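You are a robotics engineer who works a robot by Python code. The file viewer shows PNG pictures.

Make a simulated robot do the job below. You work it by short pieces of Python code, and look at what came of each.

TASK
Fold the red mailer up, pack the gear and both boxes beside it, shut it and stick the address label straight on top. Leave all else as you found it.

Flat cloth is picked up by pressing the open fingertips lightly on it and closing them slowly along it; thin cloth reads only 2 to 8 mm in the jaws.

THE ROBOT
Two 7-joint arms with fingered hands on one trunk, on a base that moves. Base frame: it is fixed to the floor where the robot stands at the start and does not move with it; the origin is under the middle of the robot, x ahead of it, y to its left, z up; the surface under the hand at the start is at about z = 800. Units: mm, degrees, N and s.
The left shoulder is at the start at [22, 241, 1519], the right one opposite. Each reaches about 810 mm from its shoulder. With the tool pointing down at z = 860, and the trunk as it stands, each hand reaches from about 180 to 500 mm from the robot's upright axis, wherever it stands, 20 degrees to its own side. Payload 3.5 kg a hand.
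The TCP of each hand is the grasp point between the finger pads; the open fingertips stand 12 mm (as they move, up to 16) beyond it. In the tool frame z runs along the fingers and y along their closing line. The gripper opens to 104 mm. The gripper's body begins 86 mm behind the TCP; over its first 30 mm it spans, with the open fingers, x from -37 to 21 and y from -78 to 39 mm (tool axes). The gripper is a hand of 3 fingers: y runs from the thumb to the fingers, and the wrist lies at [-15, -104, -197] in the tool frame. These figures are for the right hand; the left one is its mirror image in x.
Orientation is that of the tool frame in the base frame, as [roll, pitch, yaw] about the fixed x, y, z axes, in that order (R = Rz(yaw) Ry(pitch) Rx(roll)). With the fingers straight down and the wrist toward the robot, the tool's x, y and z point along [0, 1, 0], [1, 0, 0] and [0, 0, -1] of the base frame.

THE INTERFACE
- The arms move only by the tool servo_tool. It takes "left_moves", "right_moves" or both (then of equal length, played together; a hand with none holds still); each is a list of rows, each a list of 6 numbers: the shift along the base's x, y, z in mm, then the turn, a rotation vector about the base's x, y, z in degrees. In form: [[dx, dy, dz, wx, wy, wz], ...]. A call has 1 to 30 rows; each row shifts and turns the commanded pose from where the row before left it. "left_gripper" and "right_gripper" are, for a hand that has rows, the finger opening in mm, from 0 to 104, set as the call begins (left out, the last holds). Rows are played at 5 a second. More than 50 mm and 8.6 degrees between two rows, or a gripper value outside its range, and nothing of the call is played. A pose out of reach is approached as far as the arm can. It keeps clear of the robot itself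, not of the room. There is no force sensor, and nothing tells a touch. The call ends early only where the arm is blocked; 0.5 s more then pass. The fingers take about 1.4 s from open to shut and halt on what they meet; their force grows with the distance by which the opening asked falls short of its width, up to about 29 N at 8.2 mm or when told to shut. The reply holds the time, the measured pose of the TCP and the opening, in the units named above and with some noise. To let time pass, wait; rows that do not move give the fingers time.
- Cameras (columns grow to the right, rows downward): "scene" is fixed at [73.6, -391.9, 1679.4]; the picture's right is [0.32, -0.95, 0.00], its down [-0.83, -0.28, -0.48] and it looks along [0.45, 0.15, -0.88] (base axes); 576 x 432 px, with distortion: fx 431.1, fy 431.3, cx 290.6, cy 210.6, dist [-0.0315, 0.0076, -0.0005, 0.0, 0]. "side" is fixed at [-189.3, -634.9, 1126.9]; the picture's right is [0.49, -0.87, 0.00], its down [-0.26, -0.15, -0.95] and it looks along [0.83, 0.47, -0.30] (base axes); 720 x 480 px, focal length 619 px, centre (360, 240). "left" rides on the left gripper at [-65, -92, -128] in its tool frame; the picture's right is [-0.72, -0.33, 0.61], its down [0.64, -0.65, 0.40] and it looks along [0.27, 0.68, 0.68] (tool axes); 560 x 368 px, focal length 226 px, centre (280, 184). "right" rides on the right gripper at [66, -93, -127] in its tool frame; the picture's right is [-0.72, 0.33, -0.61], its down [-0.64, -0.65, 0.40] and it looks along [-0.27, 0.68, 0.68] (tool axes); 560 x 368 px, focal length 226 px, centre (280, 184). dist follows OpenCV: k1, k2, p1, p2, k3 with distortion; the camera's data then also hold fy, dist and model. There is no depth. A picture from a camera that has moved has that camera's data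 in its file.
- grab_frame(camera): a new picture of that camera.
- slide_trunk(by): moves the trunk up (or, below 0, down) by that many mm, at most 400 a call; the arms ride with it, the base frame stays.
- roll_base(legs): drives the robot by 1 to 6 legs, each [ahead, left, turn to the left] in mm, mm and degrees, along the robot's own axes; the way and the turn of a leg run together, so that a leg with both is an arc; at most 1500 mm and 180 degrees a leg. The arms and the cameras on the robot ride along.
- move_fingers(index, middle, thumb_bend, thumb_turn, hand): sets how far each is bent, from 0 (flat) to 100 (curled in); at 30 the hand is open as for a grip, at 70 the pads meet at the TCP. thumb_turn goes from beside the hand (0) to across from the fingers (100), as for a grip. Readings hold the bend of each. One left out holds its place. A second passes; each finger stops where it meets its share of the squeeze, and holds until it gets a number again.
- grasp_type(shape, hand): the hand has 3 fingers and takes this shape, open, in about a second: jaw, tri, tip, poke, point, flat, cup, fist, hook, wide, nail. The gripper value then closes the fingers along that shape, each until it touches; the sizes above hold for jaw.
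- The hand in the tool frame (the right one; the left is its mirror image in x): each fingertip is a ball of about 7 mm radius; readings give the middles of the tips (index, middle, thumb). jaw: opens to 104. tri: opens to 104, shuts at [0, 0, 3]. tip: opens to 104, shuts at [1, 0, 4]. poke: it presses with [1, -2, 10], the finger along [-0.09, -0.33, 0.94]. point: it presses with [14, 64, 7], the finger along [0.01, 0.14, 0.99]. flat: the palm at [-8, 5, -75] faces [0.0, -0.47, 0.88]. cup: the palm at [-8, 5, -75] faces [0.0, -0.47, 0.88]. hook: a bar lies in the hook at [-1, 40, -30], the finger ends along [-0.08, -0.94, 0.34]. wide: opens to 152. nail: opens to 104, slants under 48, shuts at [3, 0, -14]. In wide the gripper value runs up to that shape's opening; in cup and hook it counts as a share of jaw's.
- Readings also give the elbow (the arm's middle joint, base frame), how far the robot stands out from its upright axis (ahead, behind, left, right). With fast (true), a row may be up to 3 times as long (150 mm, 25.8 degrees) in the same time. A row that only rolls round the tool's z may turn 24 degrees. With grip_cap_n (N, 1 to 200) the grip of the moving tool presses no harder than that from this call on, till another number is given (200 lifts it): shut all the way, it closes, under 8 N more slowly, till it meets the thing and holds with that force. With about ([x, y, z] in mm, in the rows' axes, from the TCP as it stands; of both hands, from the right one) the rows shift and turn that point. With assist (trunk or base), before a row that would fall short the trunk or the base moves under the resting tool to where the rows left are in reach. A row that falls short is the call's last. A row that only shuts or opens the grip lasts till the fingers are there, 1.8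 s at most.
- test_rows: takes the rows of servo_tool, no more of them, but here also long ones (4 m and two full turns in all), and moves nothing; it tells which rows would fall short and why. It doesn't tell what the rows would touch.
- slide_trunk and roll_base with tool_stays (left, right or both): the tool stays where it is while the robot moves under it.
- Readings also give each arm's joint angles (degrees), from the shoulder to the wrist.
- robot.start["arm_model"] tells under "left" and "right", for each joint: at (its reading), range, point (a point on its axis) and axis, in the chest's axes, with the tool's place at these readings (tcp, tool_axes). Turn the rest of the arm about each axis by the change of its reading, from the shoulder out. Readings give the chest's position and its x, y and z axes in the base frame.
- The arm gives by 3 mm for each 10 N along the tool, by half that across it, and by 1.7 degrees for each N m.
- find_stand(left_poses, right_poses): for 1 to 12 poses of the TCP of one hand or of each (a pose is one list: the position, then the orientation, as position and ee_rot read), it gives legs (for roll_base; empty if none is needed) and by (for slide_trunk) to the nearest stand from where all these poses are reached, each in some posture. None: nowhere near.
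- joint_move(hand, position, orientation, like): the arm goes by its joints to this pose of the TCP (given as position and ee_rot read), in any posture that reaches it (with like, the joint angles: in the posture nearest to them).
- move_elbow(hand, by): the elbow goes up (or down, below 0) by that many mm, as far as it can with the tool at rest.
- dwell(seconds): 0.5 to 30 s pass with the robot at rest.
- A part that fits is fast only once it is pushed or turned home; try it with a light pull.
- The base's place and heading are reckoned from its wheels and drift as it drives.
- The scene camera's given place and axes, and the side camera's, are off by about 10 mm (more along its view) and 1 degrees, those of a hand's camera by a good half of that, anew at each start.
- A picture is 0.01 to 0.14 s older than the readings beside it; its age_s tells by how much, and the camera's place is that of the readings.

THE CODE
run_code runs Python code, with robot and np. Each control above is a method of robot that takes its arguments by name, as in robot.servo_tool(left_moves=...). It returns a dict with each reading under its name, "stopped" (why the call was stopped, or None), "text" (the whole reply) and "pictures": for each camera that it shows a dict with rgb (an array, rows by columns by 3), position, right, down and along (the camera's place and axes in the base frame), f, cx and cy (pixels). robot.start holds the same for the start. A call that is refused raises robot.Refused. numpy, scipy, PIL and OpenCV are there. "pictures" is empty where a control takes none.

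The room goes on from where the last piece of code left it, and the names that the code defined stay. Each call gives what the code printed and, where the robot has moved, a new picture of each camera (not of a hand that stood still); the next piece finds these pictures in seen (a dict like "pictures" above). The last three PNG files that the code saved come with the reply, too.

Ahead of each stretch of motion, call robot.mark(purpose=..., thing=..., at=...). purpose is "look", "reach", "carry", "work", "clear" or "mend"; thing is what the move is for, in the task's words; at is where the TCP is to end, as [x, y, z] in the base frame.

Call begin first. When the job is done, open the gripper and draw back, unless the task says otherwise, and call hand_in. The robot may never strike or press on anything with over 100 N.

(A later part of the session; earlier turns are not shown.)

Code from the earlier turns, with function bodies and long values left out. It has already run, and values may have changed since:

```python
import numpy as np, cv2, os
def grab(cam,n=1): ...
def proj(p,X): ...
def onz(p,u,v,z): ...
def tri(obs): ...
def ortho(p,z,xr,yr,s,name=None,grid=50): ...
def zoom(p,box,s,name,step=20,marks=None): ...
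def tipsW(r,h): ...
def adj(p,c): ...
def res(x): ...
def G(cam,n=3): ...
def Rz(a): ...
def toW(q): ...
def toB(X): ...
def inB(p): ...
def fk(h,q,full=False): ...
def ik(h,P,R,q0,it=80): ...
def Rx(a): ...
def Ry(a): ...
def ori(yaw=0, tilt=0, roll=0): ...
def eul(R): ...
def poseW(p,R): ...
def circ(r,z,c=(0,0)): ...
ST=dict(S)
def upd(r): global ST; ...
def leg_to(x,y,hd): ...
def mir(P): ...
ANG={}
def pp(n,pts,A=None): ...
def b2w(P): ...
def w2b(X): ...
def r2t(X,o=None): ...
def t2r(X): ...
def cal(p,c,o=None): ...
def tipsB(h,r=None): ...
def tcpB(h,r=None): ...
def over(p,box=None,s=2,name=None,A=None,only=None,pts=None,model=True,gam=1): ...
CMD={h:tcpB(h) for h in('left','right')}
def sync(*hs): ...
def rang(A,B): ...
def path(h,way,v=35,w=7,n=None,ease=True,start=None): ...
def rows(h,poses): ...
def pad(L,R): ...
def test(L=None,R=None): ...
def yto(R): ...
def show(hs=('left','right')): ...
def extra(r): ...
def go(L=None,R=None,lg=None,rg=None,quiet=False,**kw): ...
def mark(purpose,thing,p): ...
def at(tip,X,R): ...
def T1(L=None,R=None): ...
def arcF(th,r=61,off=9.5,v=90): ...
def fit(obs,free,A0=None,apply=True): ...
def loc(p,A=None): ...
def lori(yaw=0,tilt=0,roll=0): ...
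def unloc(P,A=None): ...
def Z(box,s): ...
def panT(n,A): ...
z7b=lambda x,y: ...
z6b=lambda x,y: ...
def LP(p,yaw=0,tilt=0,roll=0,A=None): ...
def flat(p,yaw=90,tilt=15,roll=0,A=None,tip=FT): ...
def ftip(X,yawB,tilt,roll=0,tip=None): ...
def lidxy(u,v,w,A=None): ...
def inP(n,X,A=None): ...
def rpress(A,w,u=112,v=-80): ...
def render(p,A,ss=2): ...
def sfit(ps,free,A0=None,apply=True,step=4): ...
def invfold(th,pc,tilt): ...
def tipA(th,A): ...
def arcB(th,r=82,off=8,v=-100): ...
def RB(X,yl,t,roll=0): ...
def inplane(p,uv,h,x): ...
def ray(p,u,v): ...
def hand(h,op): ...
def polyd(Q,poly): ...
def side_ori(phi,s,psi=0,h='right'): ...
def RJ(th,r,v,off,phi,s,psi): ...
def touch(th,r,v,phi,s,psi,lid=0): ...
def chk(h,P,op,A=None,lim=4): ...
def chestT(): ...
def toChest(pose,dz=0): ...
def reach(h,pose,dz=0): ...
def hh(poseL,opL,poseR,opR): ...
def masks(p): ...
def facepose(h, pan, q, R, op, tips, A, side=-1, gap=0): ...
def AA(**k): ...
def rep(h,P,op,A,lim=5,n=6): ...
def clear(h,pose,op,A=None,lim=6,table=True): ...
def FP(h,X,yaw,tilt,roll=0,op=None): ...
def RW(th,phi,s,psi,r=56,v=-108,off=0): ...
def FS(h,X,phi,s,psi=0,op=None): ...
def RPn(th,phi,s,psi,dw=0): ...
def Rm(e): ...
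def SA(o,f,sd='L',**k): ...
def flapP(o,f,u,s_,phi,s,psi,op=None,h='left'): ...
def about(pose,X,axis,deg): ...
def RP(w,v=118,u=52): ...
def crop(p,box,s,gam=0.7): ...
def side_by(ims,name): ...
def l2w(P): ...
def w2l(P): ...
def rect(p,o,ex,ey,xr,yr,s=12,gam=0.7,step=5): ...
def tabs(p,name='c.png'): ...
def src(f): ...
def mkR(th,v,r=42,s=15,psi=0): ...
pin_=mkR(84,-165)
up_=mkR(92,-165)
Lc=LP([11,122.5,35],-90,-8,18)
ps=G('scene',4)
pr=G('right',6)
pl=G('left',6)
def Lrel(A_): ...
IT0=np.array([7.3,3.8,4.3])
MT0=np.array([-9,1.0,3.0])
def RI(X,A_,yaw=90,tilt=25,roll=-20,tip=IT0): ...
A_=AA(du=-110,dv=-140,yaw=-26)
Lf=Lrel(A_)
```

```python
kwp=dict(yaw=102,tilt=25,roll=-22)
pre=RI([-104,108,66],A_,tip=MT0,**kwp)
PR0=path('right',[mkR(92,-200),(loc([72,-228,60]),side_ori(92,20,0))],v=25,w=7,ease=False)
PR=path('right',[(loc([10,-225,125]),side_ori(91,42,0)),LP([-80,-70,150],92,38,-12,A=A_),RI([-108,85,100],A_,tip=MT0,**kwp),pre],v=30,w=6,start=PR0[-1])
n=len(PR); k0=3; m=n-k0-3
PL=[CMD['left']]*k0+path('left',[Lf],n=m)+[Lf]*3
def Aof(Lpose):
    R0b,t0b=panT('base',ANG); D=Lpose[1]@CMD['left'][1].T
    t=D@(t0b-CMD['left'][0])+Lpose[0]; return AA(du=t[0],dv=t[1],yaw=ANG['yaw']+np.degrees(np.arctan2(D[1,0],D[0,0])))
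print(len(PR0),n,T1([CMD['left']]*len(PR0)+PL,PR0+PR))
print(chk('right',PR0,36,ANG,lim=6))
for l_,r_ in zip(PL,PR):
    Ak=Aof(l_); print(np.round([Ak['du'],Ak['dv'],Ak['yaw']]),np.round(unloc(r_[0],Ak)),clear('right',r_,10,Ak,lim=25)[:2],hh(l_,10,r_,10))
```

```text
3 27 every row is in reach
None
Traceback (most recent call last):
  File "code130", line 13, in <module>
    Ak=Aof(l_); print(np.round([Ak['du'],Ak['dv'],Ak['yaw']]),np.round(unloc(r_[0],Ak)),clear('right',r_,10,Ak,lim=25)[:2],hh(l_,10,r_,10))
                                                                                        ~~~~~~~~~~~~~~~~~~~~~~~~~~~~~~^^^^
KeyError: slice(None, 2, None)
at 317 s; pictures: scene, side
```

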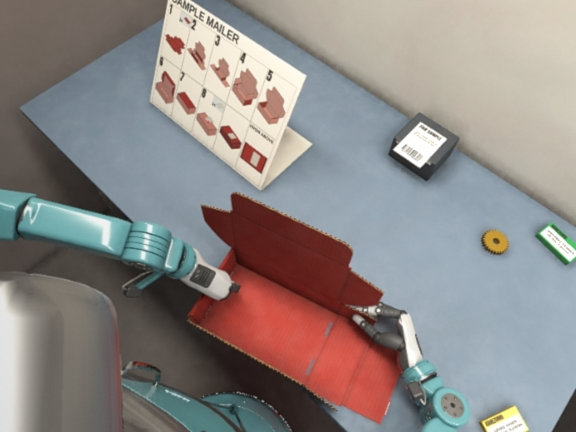

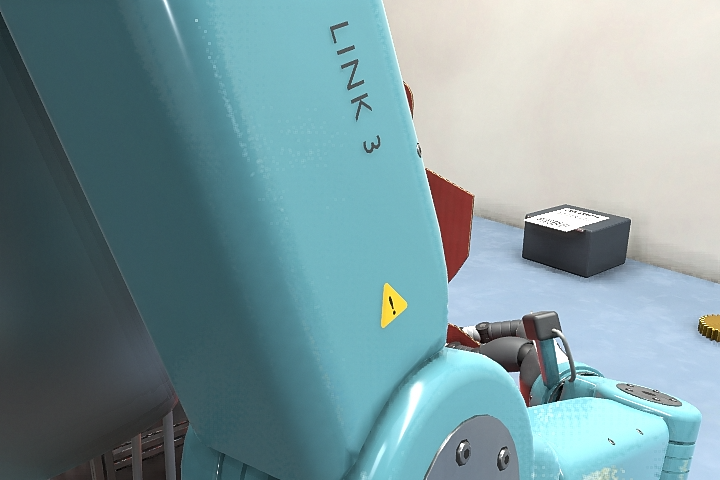

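```python
def mn(d): 
    if not d: return None
    k=min(d,key=lambda k:d[k]); return (k,round(float(d[k]),1))
for l_,r_ in zip(PL,PR):
    Ak=Aof(l_); print(np.round([Ak['du'],Ak['dv'],Ak['yaw']]),np.round(unloc(r_[0],Ak)),mn(clear('right',r_,10,Ak,lim=40)),hh(l_,10,r_,10))
```

```text
[-84.  43.   6.] [  62. -228.   73.] ('mT-eBR', 22.7) ('m/tT', 291.8)
[-84.  43.   6.] [  50. -227.   87.] ('mT-eBR', 31.4) ('m/tT', 288.4)
[-84.  43.   6.] [  38. -227.  102.] None ('m/iT', 285.0)
[-85.  36.   5.] [  32. -219.  115.] None ('m/iT', 276.0)
[-86.  29.   3.] [  25. -211.  124.] None ('m/iT', 266.7)
[-88.  21.   2.] [  18. -202.  127.] None ('m/iT', 256.4)
[-89.  12.   1.] [  11. -192.  131.] None ('m/iT', 245.7)
[-90.   3.  -1.] [   1. -183.  134.] None ('m/iT', 235.1)
[-92.  -7.  -2.] [  -9. -173.  137.] None ('m/iT', 224.9)
[-93. -17.  -4.] [ -20. -164.  140.] None ('m/iT', 215.6)
[-95. -27.  -6.] [ -31. -155.  142.] None ('m/iT', 207.5)
[-96. -37.  -7.] [ -42. -147.  144.] None ('i/iT', 200.2)
[-98. -48.  -9.] [ -53. -139.  146.] None ('i/iT', 193.4)
[-99. -58. -11.] [ -62. -131.  147.] None ('i/iT', 187.6)
[-101.  -69.  -13.] [ -70. -124.  149.] None ('i/iT', 182.4)
[-102.  -79.  -15.] [ -76. -116.  149.] None ('i/iT', 177.4)
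[-103.  -88.  -16.] [ -80. -109.  150.] None ('i/iT', 171.9)
[-105.  -97.  -18.] [ -81. -101.  150.] None ('i/mT', 165.4)
[-106. -106.  -20.] [-82. -86. 148.] None ('i/mT', 150.6)
[-107. -114.  -21.] [-86. -57. 144.] None ('i/mT', 124.4)
[-108. -122.  -23.] [-93. -23. 136.] None ('i/mT', 95.3)
[-109. -128.  -24.] [-101.   13.  127.] ('tT-F', 36.7) ('i/mT', 71.9)
[-109. -135.  -25.] [-109.   45.  117.] ('tT-F', 30.4) ('palm/mT', 59.6)
[-110. -140.  -26.] [-116.   70.  107.] ('tT-F', 26.6) ('palm/mT', 59.5)
[-110. -140.  -26.] [-117.   85.   96.] ('tT-F', 21.8) ('palm/mT', 60.8)
[-110. -140.  -26.] [-116.   96.   81.] ('mT-F', 14.5) ('palm/m', 62.4)
[-110. -140.  -26.] [-113.  105.   65.] ('mT-F', 9.4) ('palm/m', 64.3)
at 317 s; pictures: none, as the robot has not moved
```

```python
mark('clear','red mailer: back wall',PR0[-1][0])
go(None,[CMD['right']]+PR0,rg=30,quiet=True)
mark('carry','red mailer',Lf[0])
r=go(PL,PR,rg=0)
ANG.update(du=-110,dv=-140,yaw=-26)
ps=G('scene',4); pr=G('right',6); pl=G('left',6)
sfit([ps,pl,pr],['du','dv','yaw','B','lid'],step=2)
over(ps,s=2,name='a.png');over(pr,s=2,name='c.png',gam=.7); over(pl,s=2,name='b.png',gam=.7)
for h in ('left','right'):
    print(h,[np.round(unloc(np.array(t)),1) for t in tipsB(h)])
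```

```text
left tcp [-47.25 -36.35  36.6 ] ytr [-114.     -8.09   17.88] err [ 2.65 -1.52  1.6 ] 0.42 open 8.0 q [51.8, 19.7, -83.0, 92.7, -119.5, 52.1, 126.9]
   tips [[-54.4, -40.7, 29.7], [-40.7, -48.1, 39.0], [-41.2, -25.3, 35.4]] tool [[-6.3, 7.8, 4.1], [11.3, 7.7, 0.0], [0.1, -12.3, 3.1]] [70.0, 71.0, 67.0, 100.0]
right tcp [-166.52    4.9    65.6 ] ytr [ 76.27  25.01 -21.95] err [-1.04  0.59  0.56] 0.29 open 0.1 q [-25.2, 12.5, -30.2, 123.1, 35.8, -35.5, -67.6]
   tips [[-169.5, 7.3, 62.4], [-154.6, 4.4, 68.5], [-162.2, 5.2, 67.6]] tool [[4.5, 0.1, 2.0], [-11.5, 3.3, 2.9], [-4.3, 2.0, 0.4]] [72.0, 71.0, 70.0, 100.0]
chest [-399.96   -9.69  486.1 ] pitch 4.0 t 324.9
{'du': -108.4, 'dv': -140.3, 'yaw': -23.9, 'B': 88.7, 'lid': -1.4} cost 1194 -> 262
left [array([  9.1, 112.9,  29.7]), array([ 24.6, 111.7,  39. ]), array([ 14.9, 132.4,  35.4])]
right [array([-115.6,  110.2,   62.4]), array([-100.8,  113.6,   68.5]), array([-108.1,  111.2,   67.6])]
at 330 s; pictures: scene, right, left, side, a.png, c.png, b.png
```

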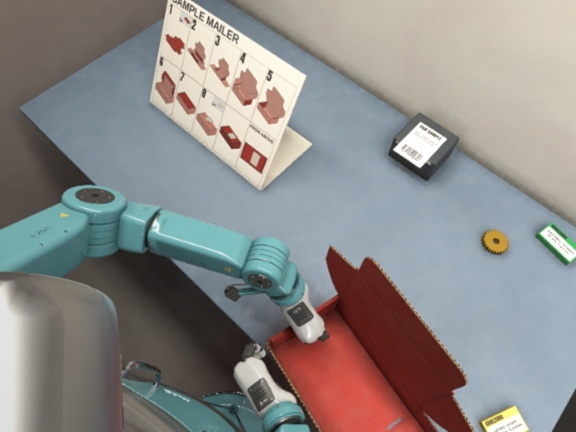

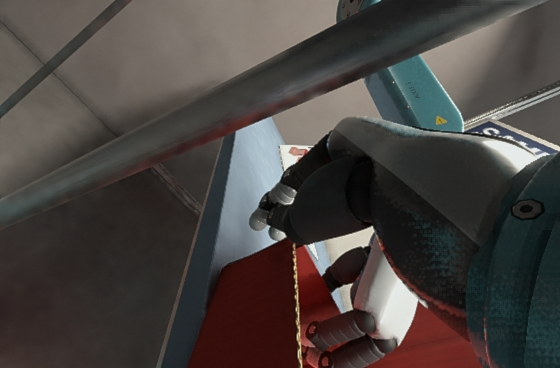

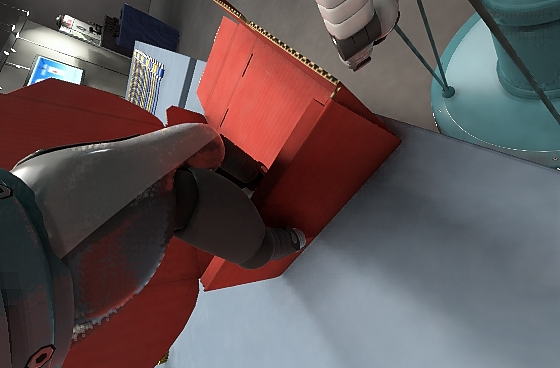

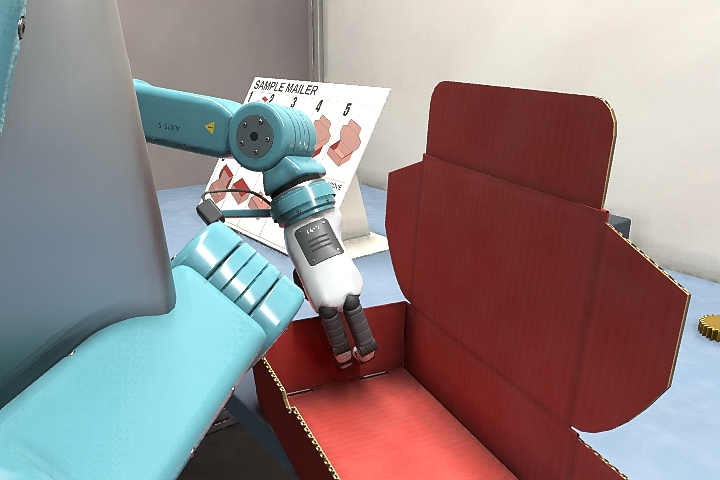

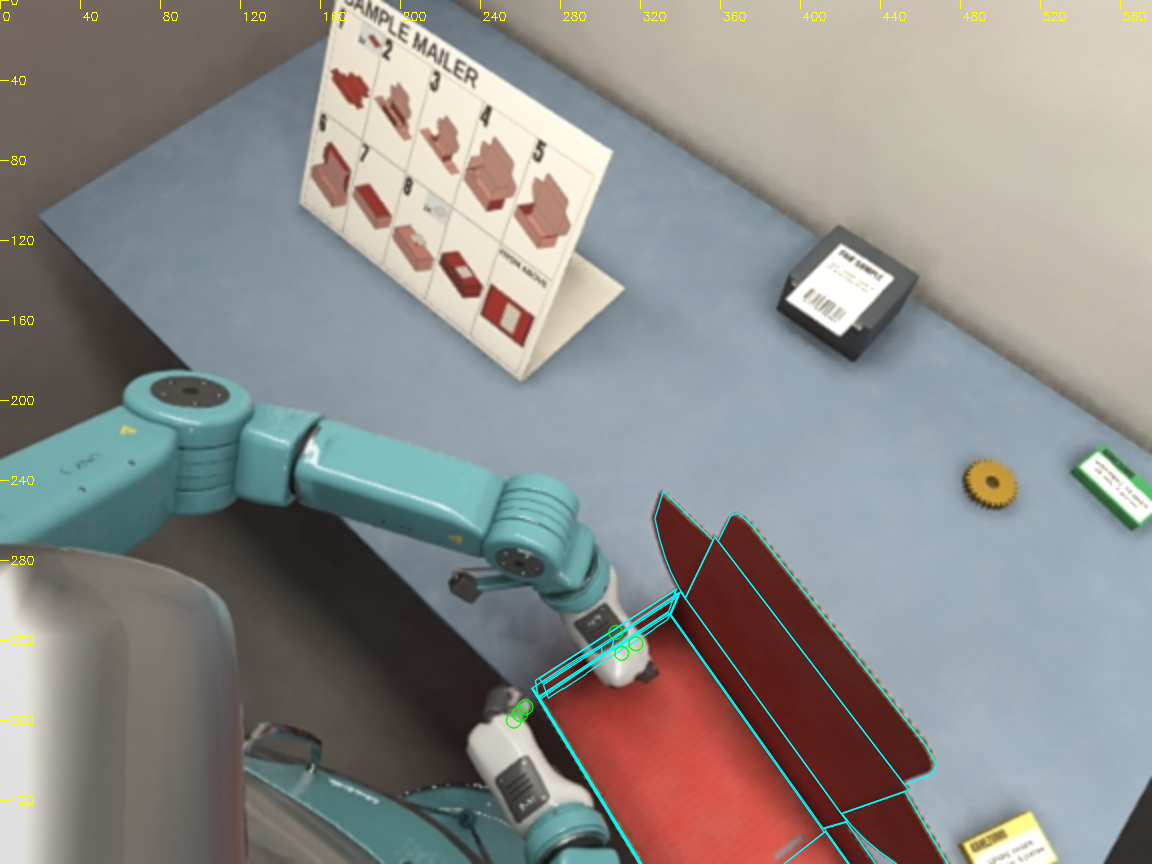

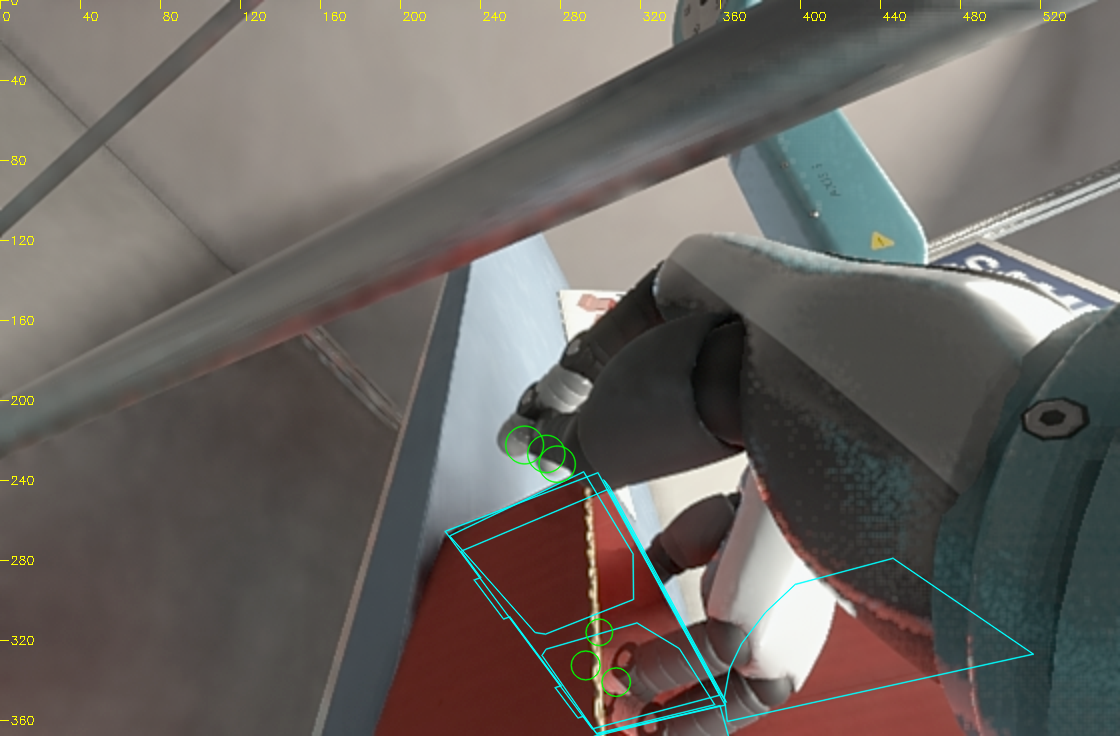

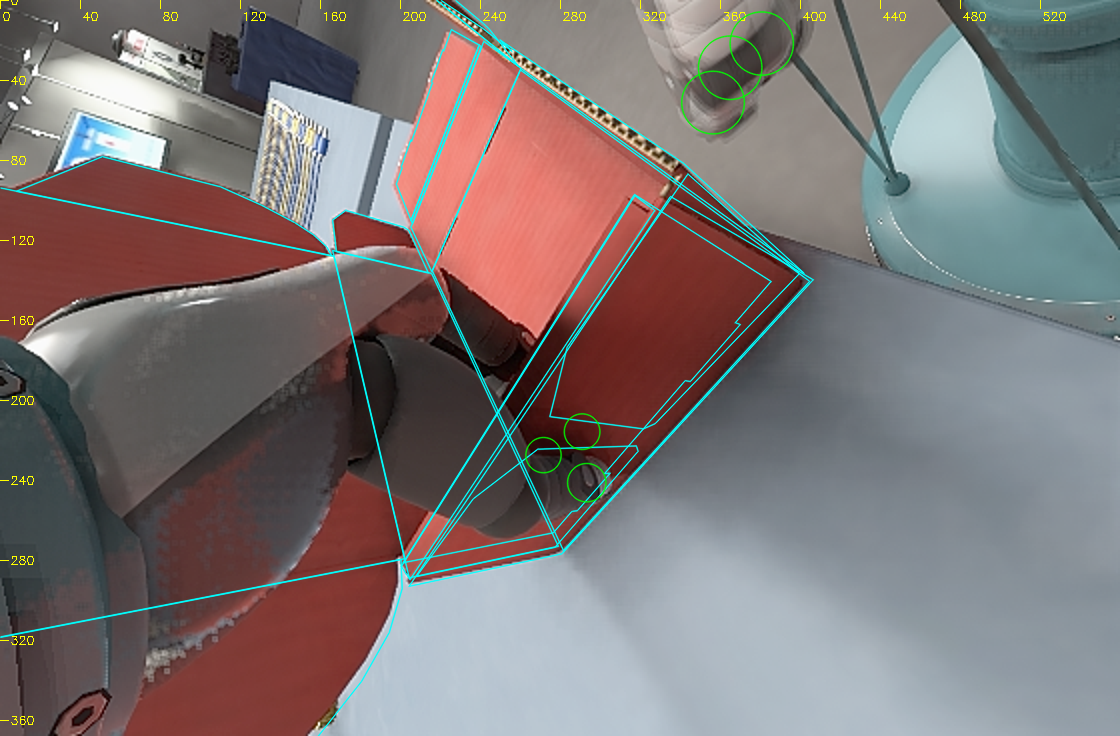

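```python
def dl(pose,d): 
    return (pose[0]+Rz(ANG['yaw'])@np.array(d,float),pose[1])
p0_=CMD['right']
PR=path('right',[dl(p0_,[6,-2,-5]),dl(p0_,[18.5,-2,-5])],v=5,w=4)
mark('work','red mailer: front wall',PR[-1][0])
r=go(None,PR); show(('left',))
pl=G('left',2); pr=G('right',2)
over(pl,box=(180,0,430,320),s=3,name='b.png',gam=.7,A=AA(F=90)); over(pr,box=(180,180,400,368),s=4,name='c.png',gam=.7,A=AA(F=90))
for h in ('left','right'):
    print(h,[np.round(unloc(np.array(t)),1) for t in tipsB(h)])
```

```text
right tcp [-153.17   -4.29   61.1 ] ytr [ 76.38  24.93 -21.82] err [-3.8   0.72  1.06] 0.49 open 0.1 q [-22.2, 14.3, -29.4, 121.4, 39.0, -35.5, -67.2]
   tips [[-158.7, -5.1, 56.4], [-142.9, -5.9, 62.1], [-152.8, 3.3, 67.6]] tool [[6.1, -3.9, 1.2], [-9.8, 1.2, 3.3], [0.3, 9.5, -3.1]] [73.0, 72.0, 71.0, 100.0]
chest [-399.88   -9.57  486.1 ] pitch 4.0 t 332.6
left tcp [-44.79 -35.88  37.2 ] ytr [-113.98   -8.09   17.99] err [ 5.1  -1.04  2.2 ] 0.4 open 8.6 q [51.8, 19.6, -83.0, 92.4, -119.5, 52.0, 126.7]
   tips [[-53.0, -39.5, 30.6], [-38.3, -47.7, 39.6], [-38.7, -24.8, 36.0]] tool [[-7.5, 7.5, 3.5], [11.3, 7.7, 0.0], [0.1, -12.3, 3.1]] [70.0, 71.0, 67.0, 100.0]
chest [-399.88   -9.57  486.1 ] pitch 4.0 t 332.6
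left [array([  9.8, 114.6,  30.6]), array([ 26.6, 113.1,  39.6]), array([ 16.9, 133.8,  36. ])]
right [array([-100.8,  103.2,   56.4]), array([-86. , 108.9,  62.1]), array([-98.7, 113.3,  67.6])]
at 333 s; pictures: scene, right, side, b.png, c.png
```

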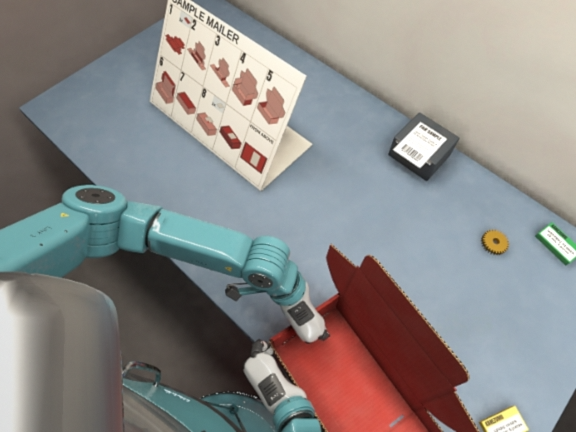

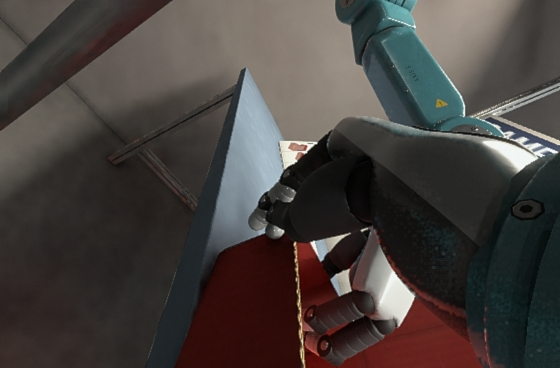

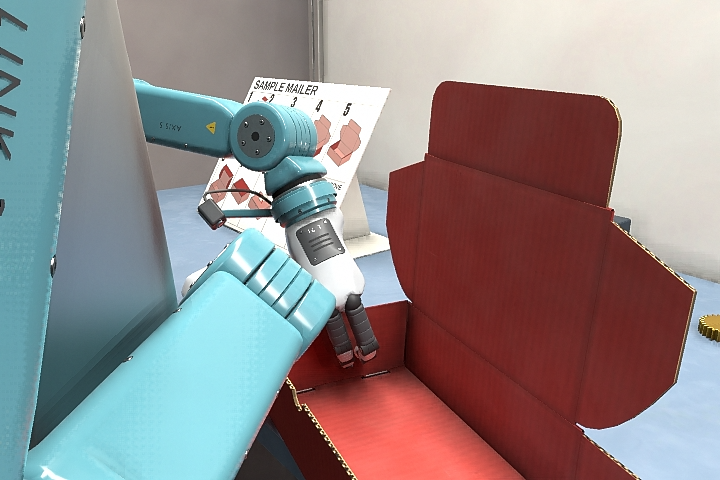

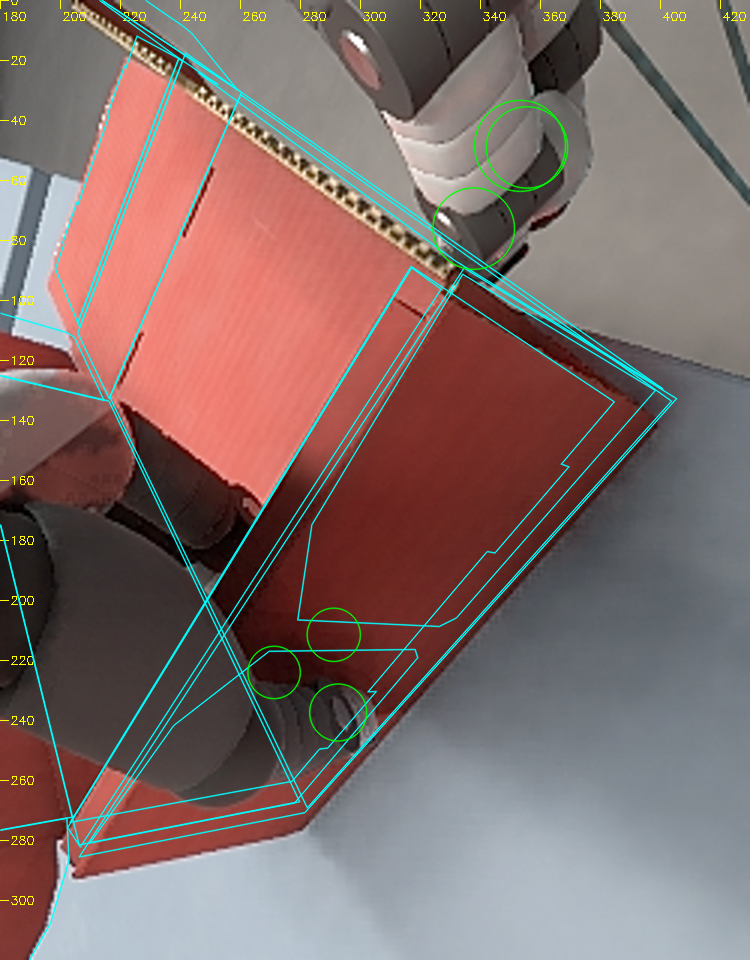

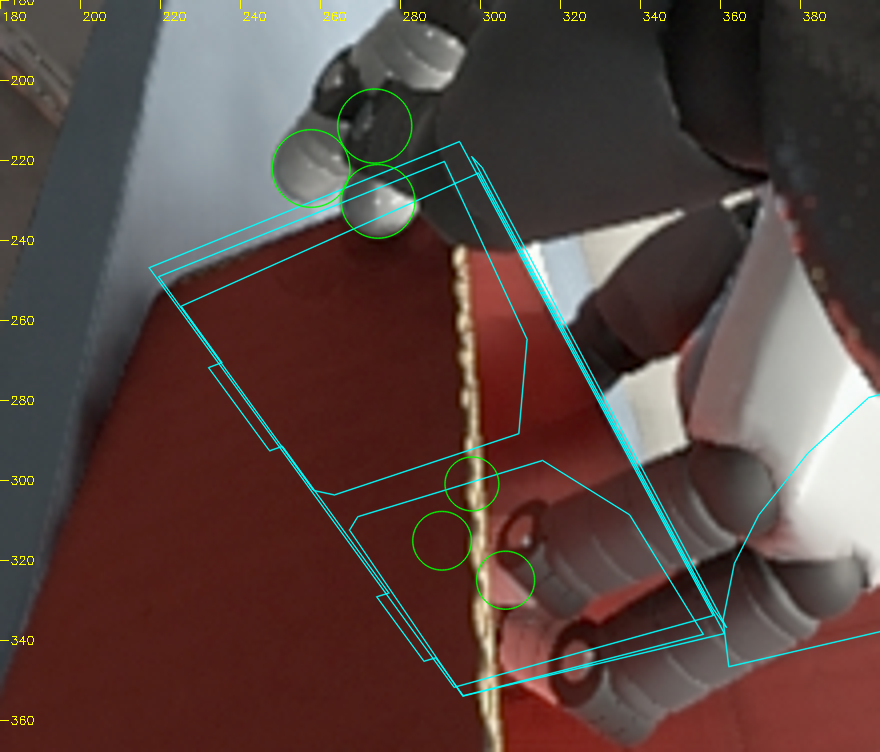

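```python
IT1=np.array([6,9,3.9])
pa=dl(CMD['right'],[-5,0,6])
hov=RI([-66,119.5,92],ANG,tip=IT1,**kwp)
PR=path('right',[pa,RI([-95,113,100],ANG,tip=IT1,**kwp),RI([-76,118,103],ANG,tip=IT1,**kwp),hov],v=16,w=5)
print(len(PR),[mn(clear('right',p_,4,AA(F=90),lim=12)) for p_ in PR])
print(hh(CMD['left'],10,hov,4),hh(CMD['left'],10,dl(hov,[0,0,-10]),4))
t_=T1(None,PR); print(t_)
if t_.startswith('every'):
    mark('reach','red mailer: left inner wall top',hov[0])
    r=go(None,PR,rg=4); show(('left',))
    pl=G('left',2); pd=G('side',2)
    ANG['F']=89.5
    over(pl,box=(180,0,430,320),s=3,name='b.png',gam=.7); over(pd,box=(220,240,480,440),s=4,name='c.png',gam=.7)
    for h in ('left','right'):
        print(h,[np.round(unloc(np.array(t)),1) for t in tipsB(h)])
```

```text
7 [('mT-F', -1.3), ('mT-F', 1.1), ('tT-F', 6.8), ('tT-F', 11.8), None, None, ('iT-sL', 4.1)]
('palm/m', 8.2) ('palm/m', 10.8)
every row is in reach
right tcp [-117.65  -13.83   93.2 ] ytr [ 77.98  24.93 -21.82] err [ 0.88  1.74 -0.31] 0.18 open 2.0 q [-15.5, 15.3, -26.9, 124.8, 40.8, -44.0, -62.2]
   tips [[-124.4, -14.4, 90.5], [-106.6, -14.3, 95.9], [-116.9, -6.3, 101.1]] tool [[6.6, -2.9, -0.9], [-10.7, 2.8, 2.5], [-0.7, 10.1, -4.0]] [74.0, 72.0, 79.0, 100.0]
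chest [-399.86   -9.66  486.1 ] pitch 4.0 t 334.4
left tcp [-47.31 -35.65  35.5 ] ytr [-114.13   -8.     17.88] err [ 2.59 -0.81  0.5 ] 0.29 open 8.6 q [51.7, 19.7, -83.0, 92.7, -119.6, 52.1, 126.9]
   tips [[-55.6, -39.2, 28.9], [-40.8, -47.4, 37.9], [-42.1, -23.9, 34.4]] tool [[-7.5, 7.5, 3.5], [11.3, 7.7, 0.0], [-0.9, -12.6, 2.7]] [70.0, 71.0, 67.0, 100.0]
chest [-399.86   -9.66  486.1 ] pitch 4.0 t 334.4
left [array([  7.4, 113.8,  28.9]), array([ 24.2, 112.3,  37.9]), array([ 13.5, 133.3,  34.4])]
right [array([-65.6, 108.7,  90.5]), array([-49.4, 115.9,  95.9]), array([-62. , 119.1, 101.1])]
at 334 s; pictures: scene, right, side, b.png, c.png
```

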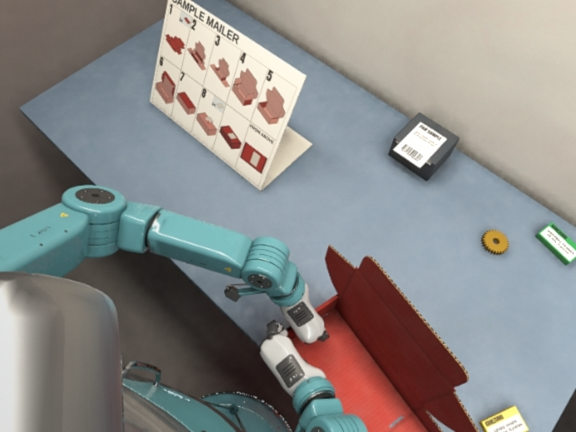

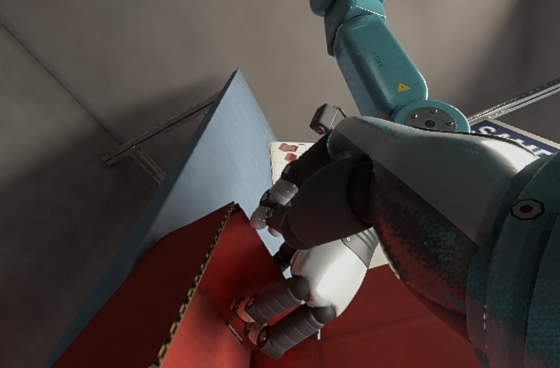

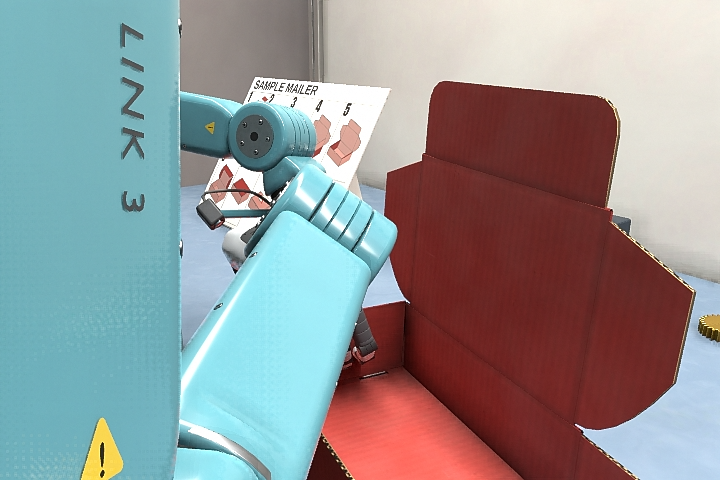

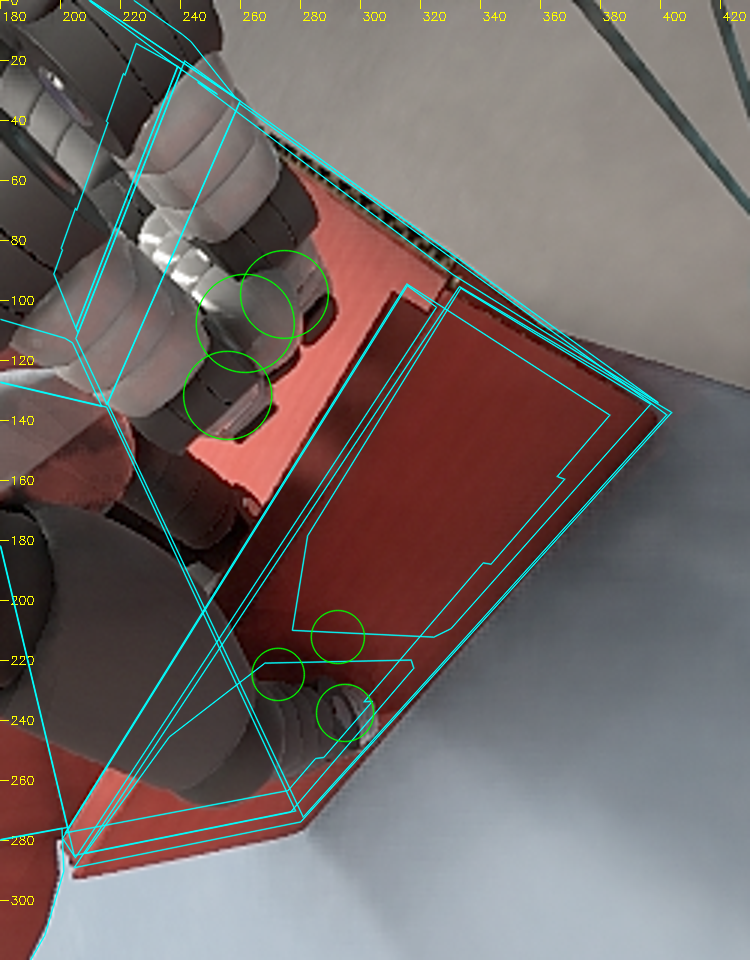

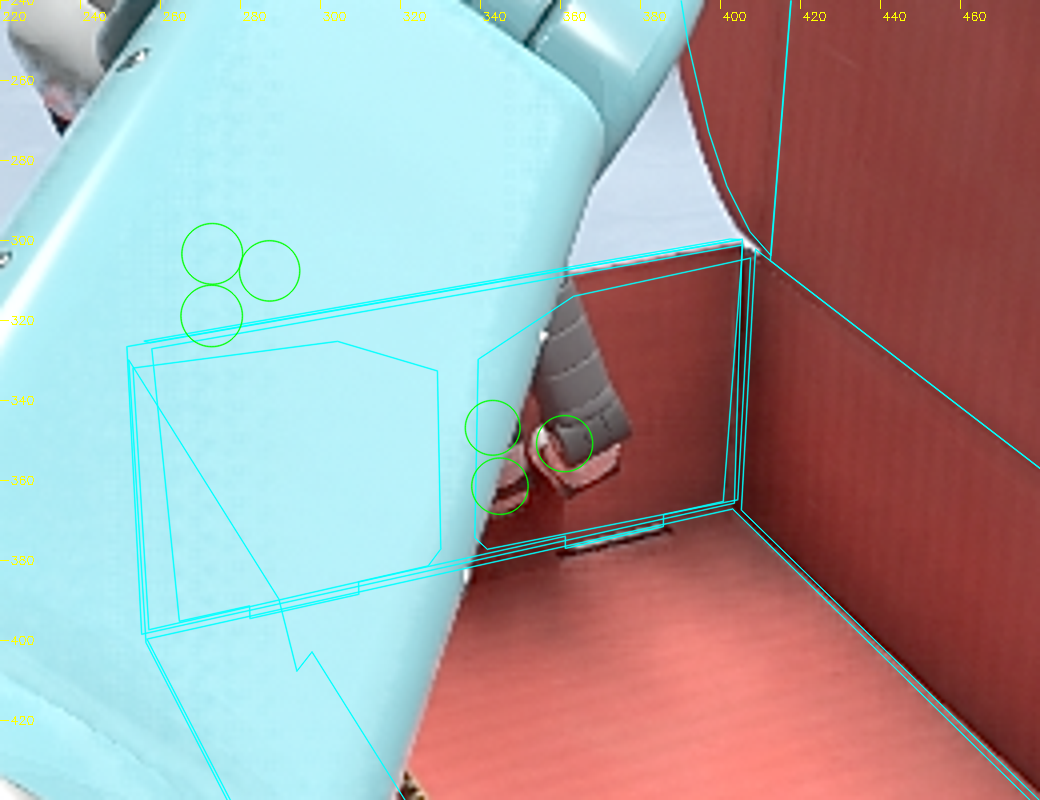

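```python
IT1=np.array([6,14.5,3.9])
hov=RI([-66,119.5,93],ANG,tip=IT1,**kwp)
print(mn(clear('right',dl(hov,[0,0,-10]),14,ANG,lim=12)),clear('right',dl(hov,[0,0,-10]),14,ANG,lim=8),hh(CMD['left'],10,hov,14),hh(CMD['left'],10,dl(hov,[0,0,-10]),14))
r=go(None,path('right',[hov],n=3),rg=14)
ti=unloc(np.array(tipsB('right')[0])); print(np.round(ti,1), ST['right_fingertips'])
if abs(ti[1]-119.5)<6 and ST['right_fingertips'][2][1]<-5:
    dv_=119.5-ti[1]; c_=CMD['right']
    PR=path('right',[dl(c_,[0,dv_,89-ti[2]]),dl(c_,[0,dv_,77-ti[2]])],v=4.5,w=4)
    mark('work','red mailer: left inner wall top',PR[-1][0])
    go(None,PR)
    r=upd(robot.servo_tool(left_moves=[[0]*6]*2,grip_cap_n=8)); show()
    pl=G('left',2); pd=G('side',2); pr=G('right',2)
    side_by([rect(pl,[77,0,0],[0,1,0],[0,0,1],(108,138),(62,97),s=15),crop(pl,(270,60,370,160),5)],'a.png')
    crop(pr,(200,240,300,368),7).save('b.png')
    for h in ('left','right'):
        print(h,[np.round(unloc(np.array(t)),1) for t in tipsB(h)])
```

```text
('iT-sL', -4.6) {'iT-sL': -4.6, 'iT-iL': -4.5, 'mT-sL': 0.7, 'i-sL': 1.0, 'mT-iL': 1.0, 'i-iL': 1.3, 'iT-oL': 1.4, 'iT-eFL': 2.9, 'mT-oL': 5.2, 'i-oL': 5.7, 'm-sL': 6.6, 'm-iL': 6.9} ('palm/m', 7.6) ('palm/m', 10.3)
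right tcp [-119.64  -20.25   92.6 ] ytr [ 78.07  25.01 -21.95] err [-0.08  0.2   0.41] 0.05 open 6.9 q [-16.1, 15.8, -26.1, 125.0, 42.0, -43.9, -63.3]
   tips [[-126.8, -21.7, 90.2], [-109.0, -20.1, 98.3], [-119.3, -14.2, 100.9]] tool [[6.6, -3.6, -1.6], [-11.2, 4.6, 0.0], [-1.0, 8.9, -5.0]] [74.0, 71.0, 77.0, 100.0]
chest [-399.23  -10.13  486.6 ] pitch 4.0 t 335.3
[-64.9 101.   90.2] [[6.6, -3.6, -1.6], [-11.2, 4.6, 0.0], [-1.0, 8.9, -5.0]]
at 336 s; pictures: scene, right, side
```

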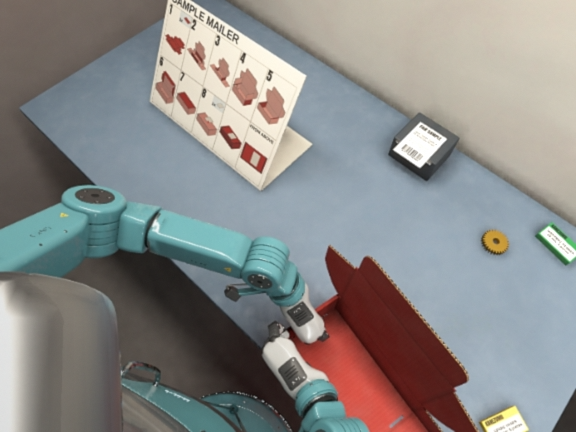

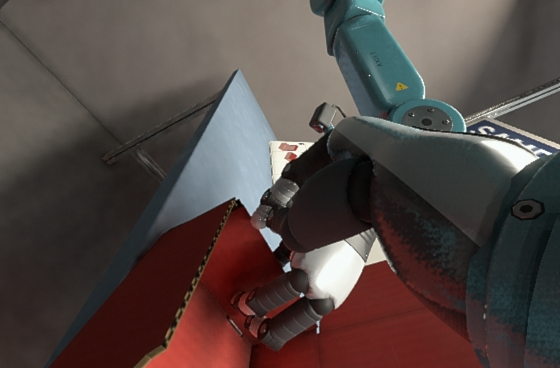

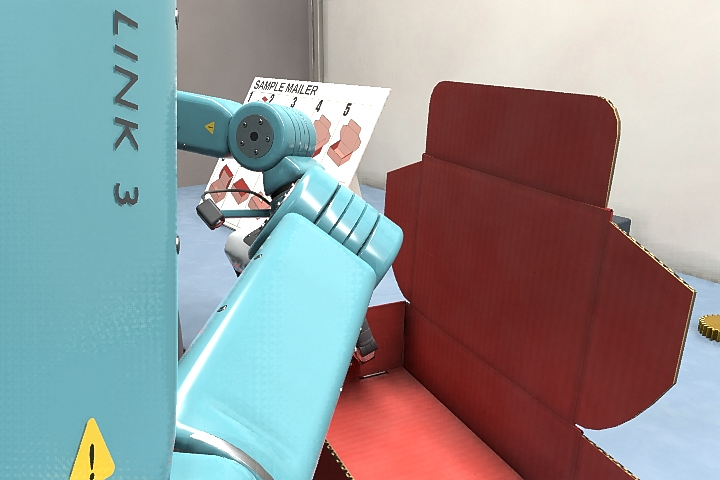

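```python
mark('mend','right fingers',CMD['right'][0])
r=upd(robot.move_fingers(index=64,middle=60,thumb_bend=56,thumb_turn=100,hand='right')); show(('right',))
print([np.round(unloc(np.array(t)),1) for t in tipsB('right')])
```

```text
right tcp [-119.66  -20.16   92.6 ] ytr [ 78.07  25.01 -21.95] err [-0.1   0.3   0.41] 0.05 open 26.0 q [-16.1, 15.7, -26.1, 125.0, 42.0, -43.9, -63.2]
   tips [[-120.4, -3.5, 94.0], [-105.5, -4.6, 101.5], [-122.7, -42.2, 78.7]] tool [[5.9, 15.2, 3.6], [-10.0, 20.2, 3.6], [-0.3, -26.0, 3.6]] [64.0, 60.0, 57.0, 100.0]
chest [-399.33  -10.16  486.6 ] pitch 4.0 t 337.4
[array([-66.3, 120.2,  94. ]), array([-52.3, 125.3, 101.5]), array([-52.8,  83.9,  78.7])]
at 337 s; pictures: scene, right, side
```

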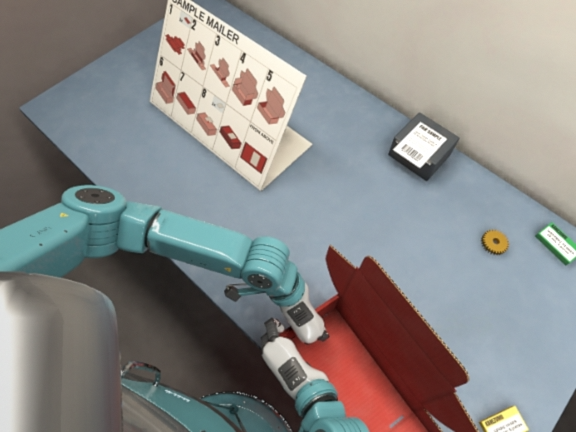

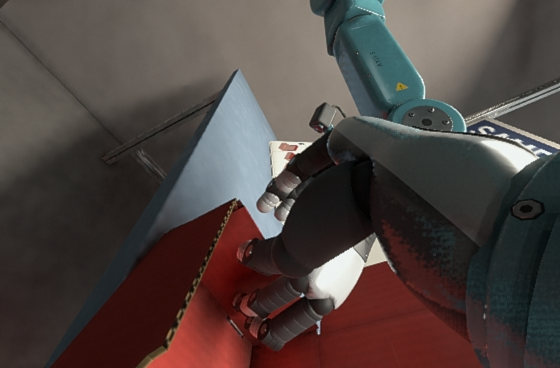

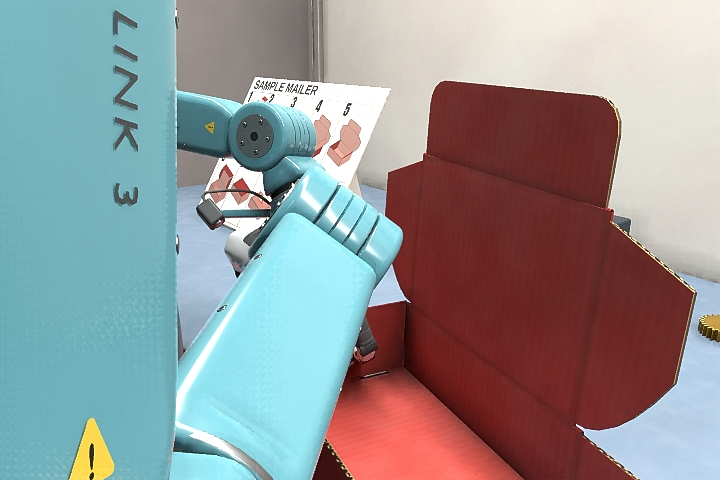

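```python
ti=unloc(np.array(tipsB('right')[0])); dv_=119.5-ti[1]; c_=CMD['right']
PR=path('right',[dl(c_,[0,dv_,89-ti[2]]),dl(c_,[0,dv_,77-ti[2]])],v=4.5,w=4)
mark('work','red mailer: left inner wall top',PR[-1][0])
go(None,PR)
print([np.round(unloc(np.array(t)),1) for t in tipsB('right')])
r=upd(robot.servo_tool(left_moves=[[0]*6]*2,grip_cap_n=8)); show()
pl=G('left',2); pd=G('side',2); pr=G('right',2)
side_by([rect(pl,[77,0,0],[0,1,0],[0,0,1],(108,138),(62,97),s=15),crop(pl,(270,60,370,160),5)],'a.png')
crop(pr,(180,180,320,368),5,.5).save('b.png'); crop(pd,(340,350,420,390),12).save('c.png')
for h in ('left','right'):
    print(h,[np.round(unloc(np.array(t)),1) for t in tipsB(h)])
```

```text
right tcp [-120.14  -18.11   81.8 ] ytr [ 78.05  25.73 -22.2 ] err [-0.29  3.    6.62] 0.77 open 27.0 q [-16.0, 16.8, -26.9, 122.3, 44.4, -40.3, -65.4]
   tips [[-120.8, -1.5, 83.4], [-106.0, -2.7, 91.0], [-123.1, -40.0, 67.6]] tool [[5.9, 15.2, 3.6], [-10.0, 20.2, 3.6], [-0.3, -26.0, 3.6]] [64.0, 60.0, 57.0, 100.0]
chest [-399.65  -10.13  486.6 ] pitch 4.0 t 338.9
[array([-67.6, 121.9,  83.4]), array([-53.6, 126.8,  91. ]), array([-54.1,  85.8,  67.6])]
left tcp [-47.97 -35.9   35.6 ] ytr [-114.12   -8.     17.98] err [ 1.93 -1.07  0.6 ] 0.26 open 8.1 q [51.6, 19.6, -83.1, 92.4, -119.5, 52.0, 126.7]
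   tips [[-54.6, -42.8, 28.9], [-41.4, -47.8, 36.2], [-40.9, -26.3, 34.9]] tool [[-4.7, 9.8, 4.1], [10.8, 8.0, 1.7], [1.7, -11.4, 3.0]] [70.0, 70.0, 66.0, 100.0]
right tcp [-119.92  -18.16   81.6 ] ytr [ 78.05  25.73 -22.2 ] err [-0.07  2.95  6.42] 0.77 open 26.6 q [-16.0, 16.8, -26.9, 122.3, 44.4, -40.2, -65.4]
   tips [[-120.8, -1.5, 82.3], [-105.8, -2.7, 90.8], [-122.9, -40.0, 67.4]] tool [[6.4, 14.8, 4.3], [-10.0, 20.2, 3.6], [-0.3, -26.0, 3.6]] [64.0, 60.0, 57.0, 100.0]
chest [-399.65  -10.13  486.6 ] pitch 4.0 t 339.9
left [array([  9.7, 111. ,  28.9]), array([ 23.7, 111.7,  36.2]), array([ 15.6, 131.5,  34.9])]
right [array([-67.5, 121.9,  82.3]), array([-53.3, 126.8,  90.8]), array([-53.8,  85.8,  67.4])]
at 340 s; pictures: scene, right, side, a.png, b.png, c.png
```

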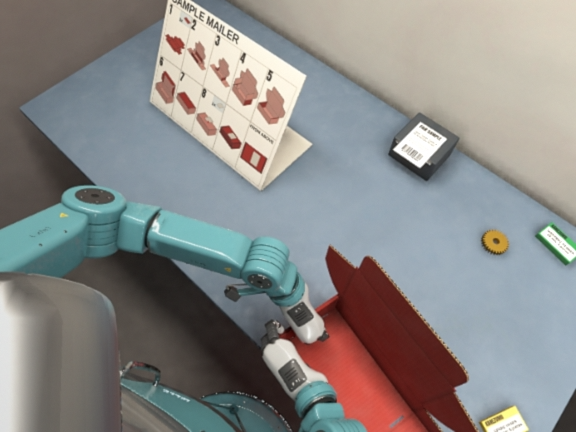

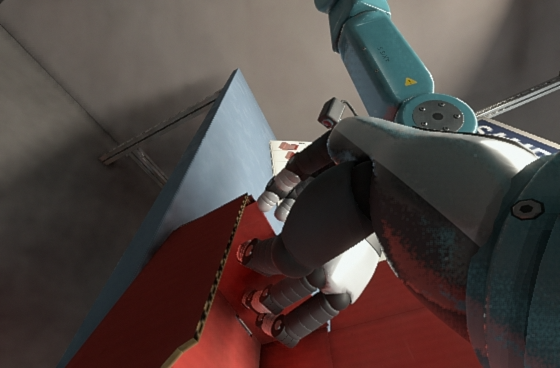

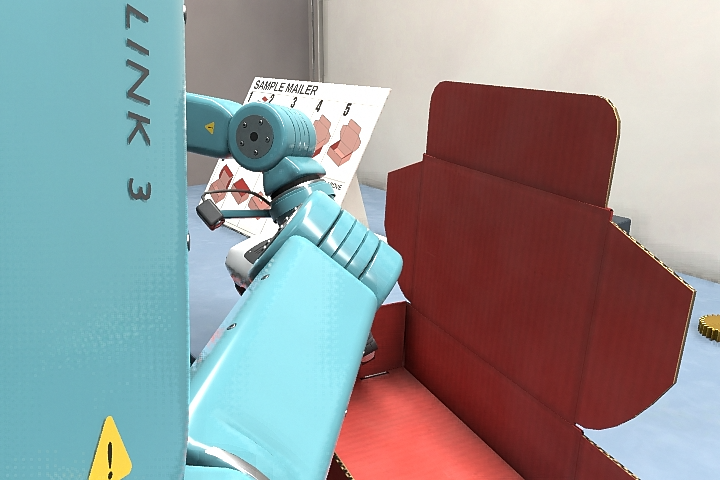

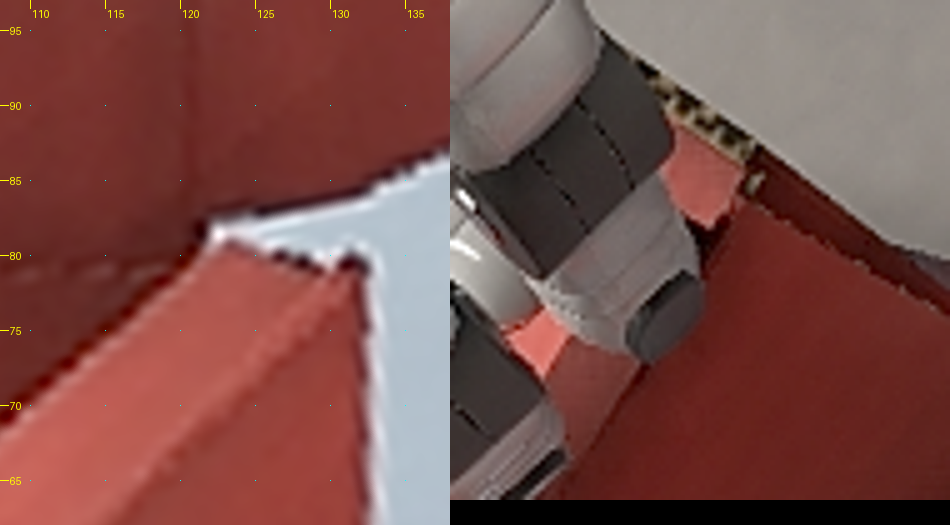

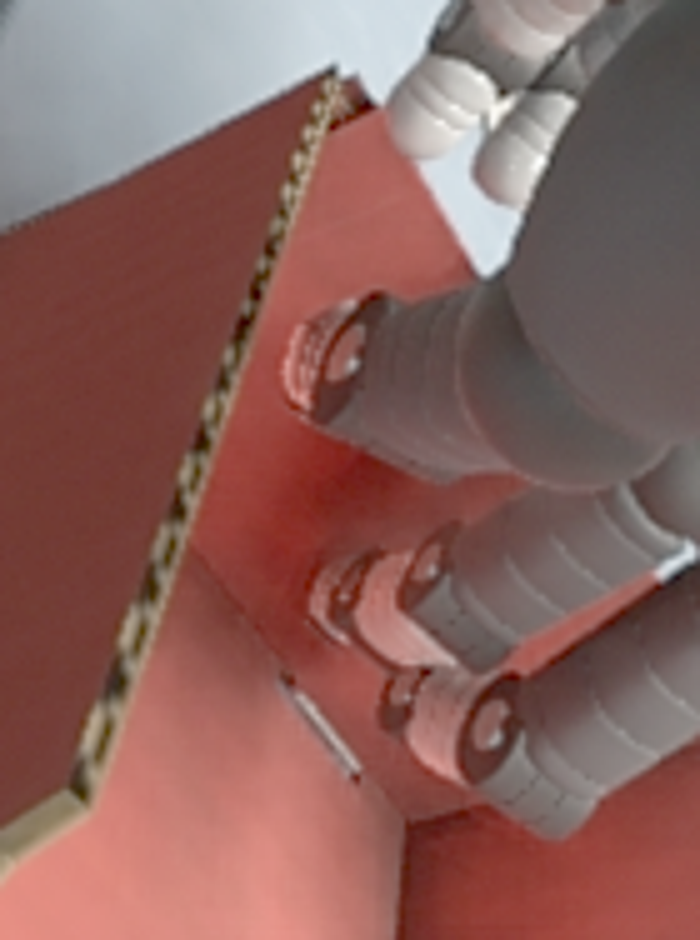

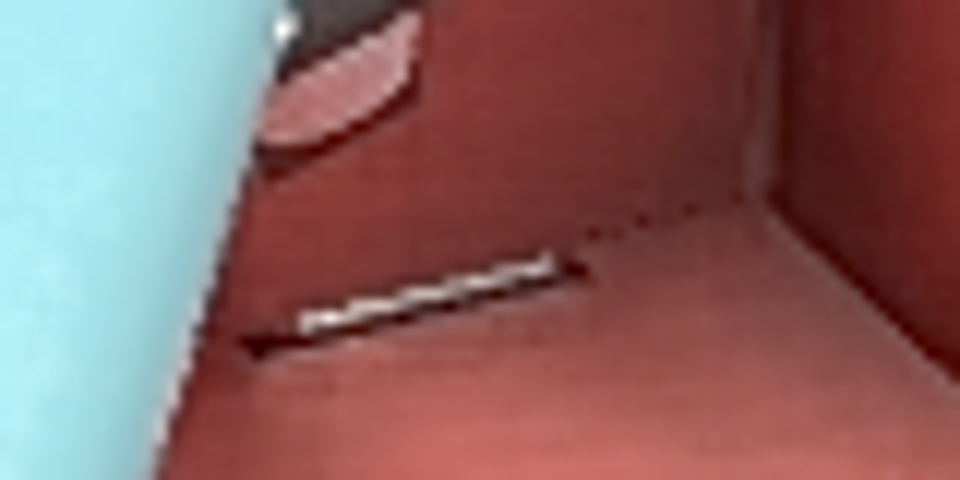

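```python
c_=CMD['right']
PR=path('right',[dl(c_,[0,0,8]),dl(c_,[2,-4,12])],v=6,w=4)
mark('mend','red mailer: left inner wall top',PR[-1][0])
go(None,PR)
pl=G('left',2); pr=G('right',2); ps=G('scene',1)
over(pl,box=(250,50,370,170),s=8,name='a.png',gam=.6,model=False); over(pr,box=(220,170,320,270),s=9,name='b.png',gam=.6,model=False)
for h in ('left','right'):
    print(h,[np.round(unloc(np.array(t)),1) for t in tipsB(h)])
```

```text
right tcp [-119.42  -25.55   86.7 ] ytr [ 78.07  25.01 -21.95] err [ 0.22  0.03 -0.48] 0.05 open 27.2 q [-16.1, 17.3, -26.1, 124.2, 43.6, -42.3, -63.8]
   tips [[-120.3, -8.9, 87.2], [-105.3, -10.0, 95.6], [-122.4, -47.6, 72.8]] tool [[6.4, 14.8, 4.3], [-10.0, 20.2, 3.6], [-0.3, -26.0, 3.6]] [63.0, 60.0, 57.0, 100.0]
chest [-399.31  -10.25  486.5 ] pitch 4.0 t 341.2
left [array([  9.3, 113.4,  30.5]), array([ 25.3, 113.4,  37.4]), array([ 15.5, 133.4,  35.9])]
right [array([-64.1, 115.3,  87.2]), array([-49.9, 120.4,  95.6]), array([-50.4,  79.1,  72.8])]
at 341 s; pictures: scene, right, side, a.png, b.png
```

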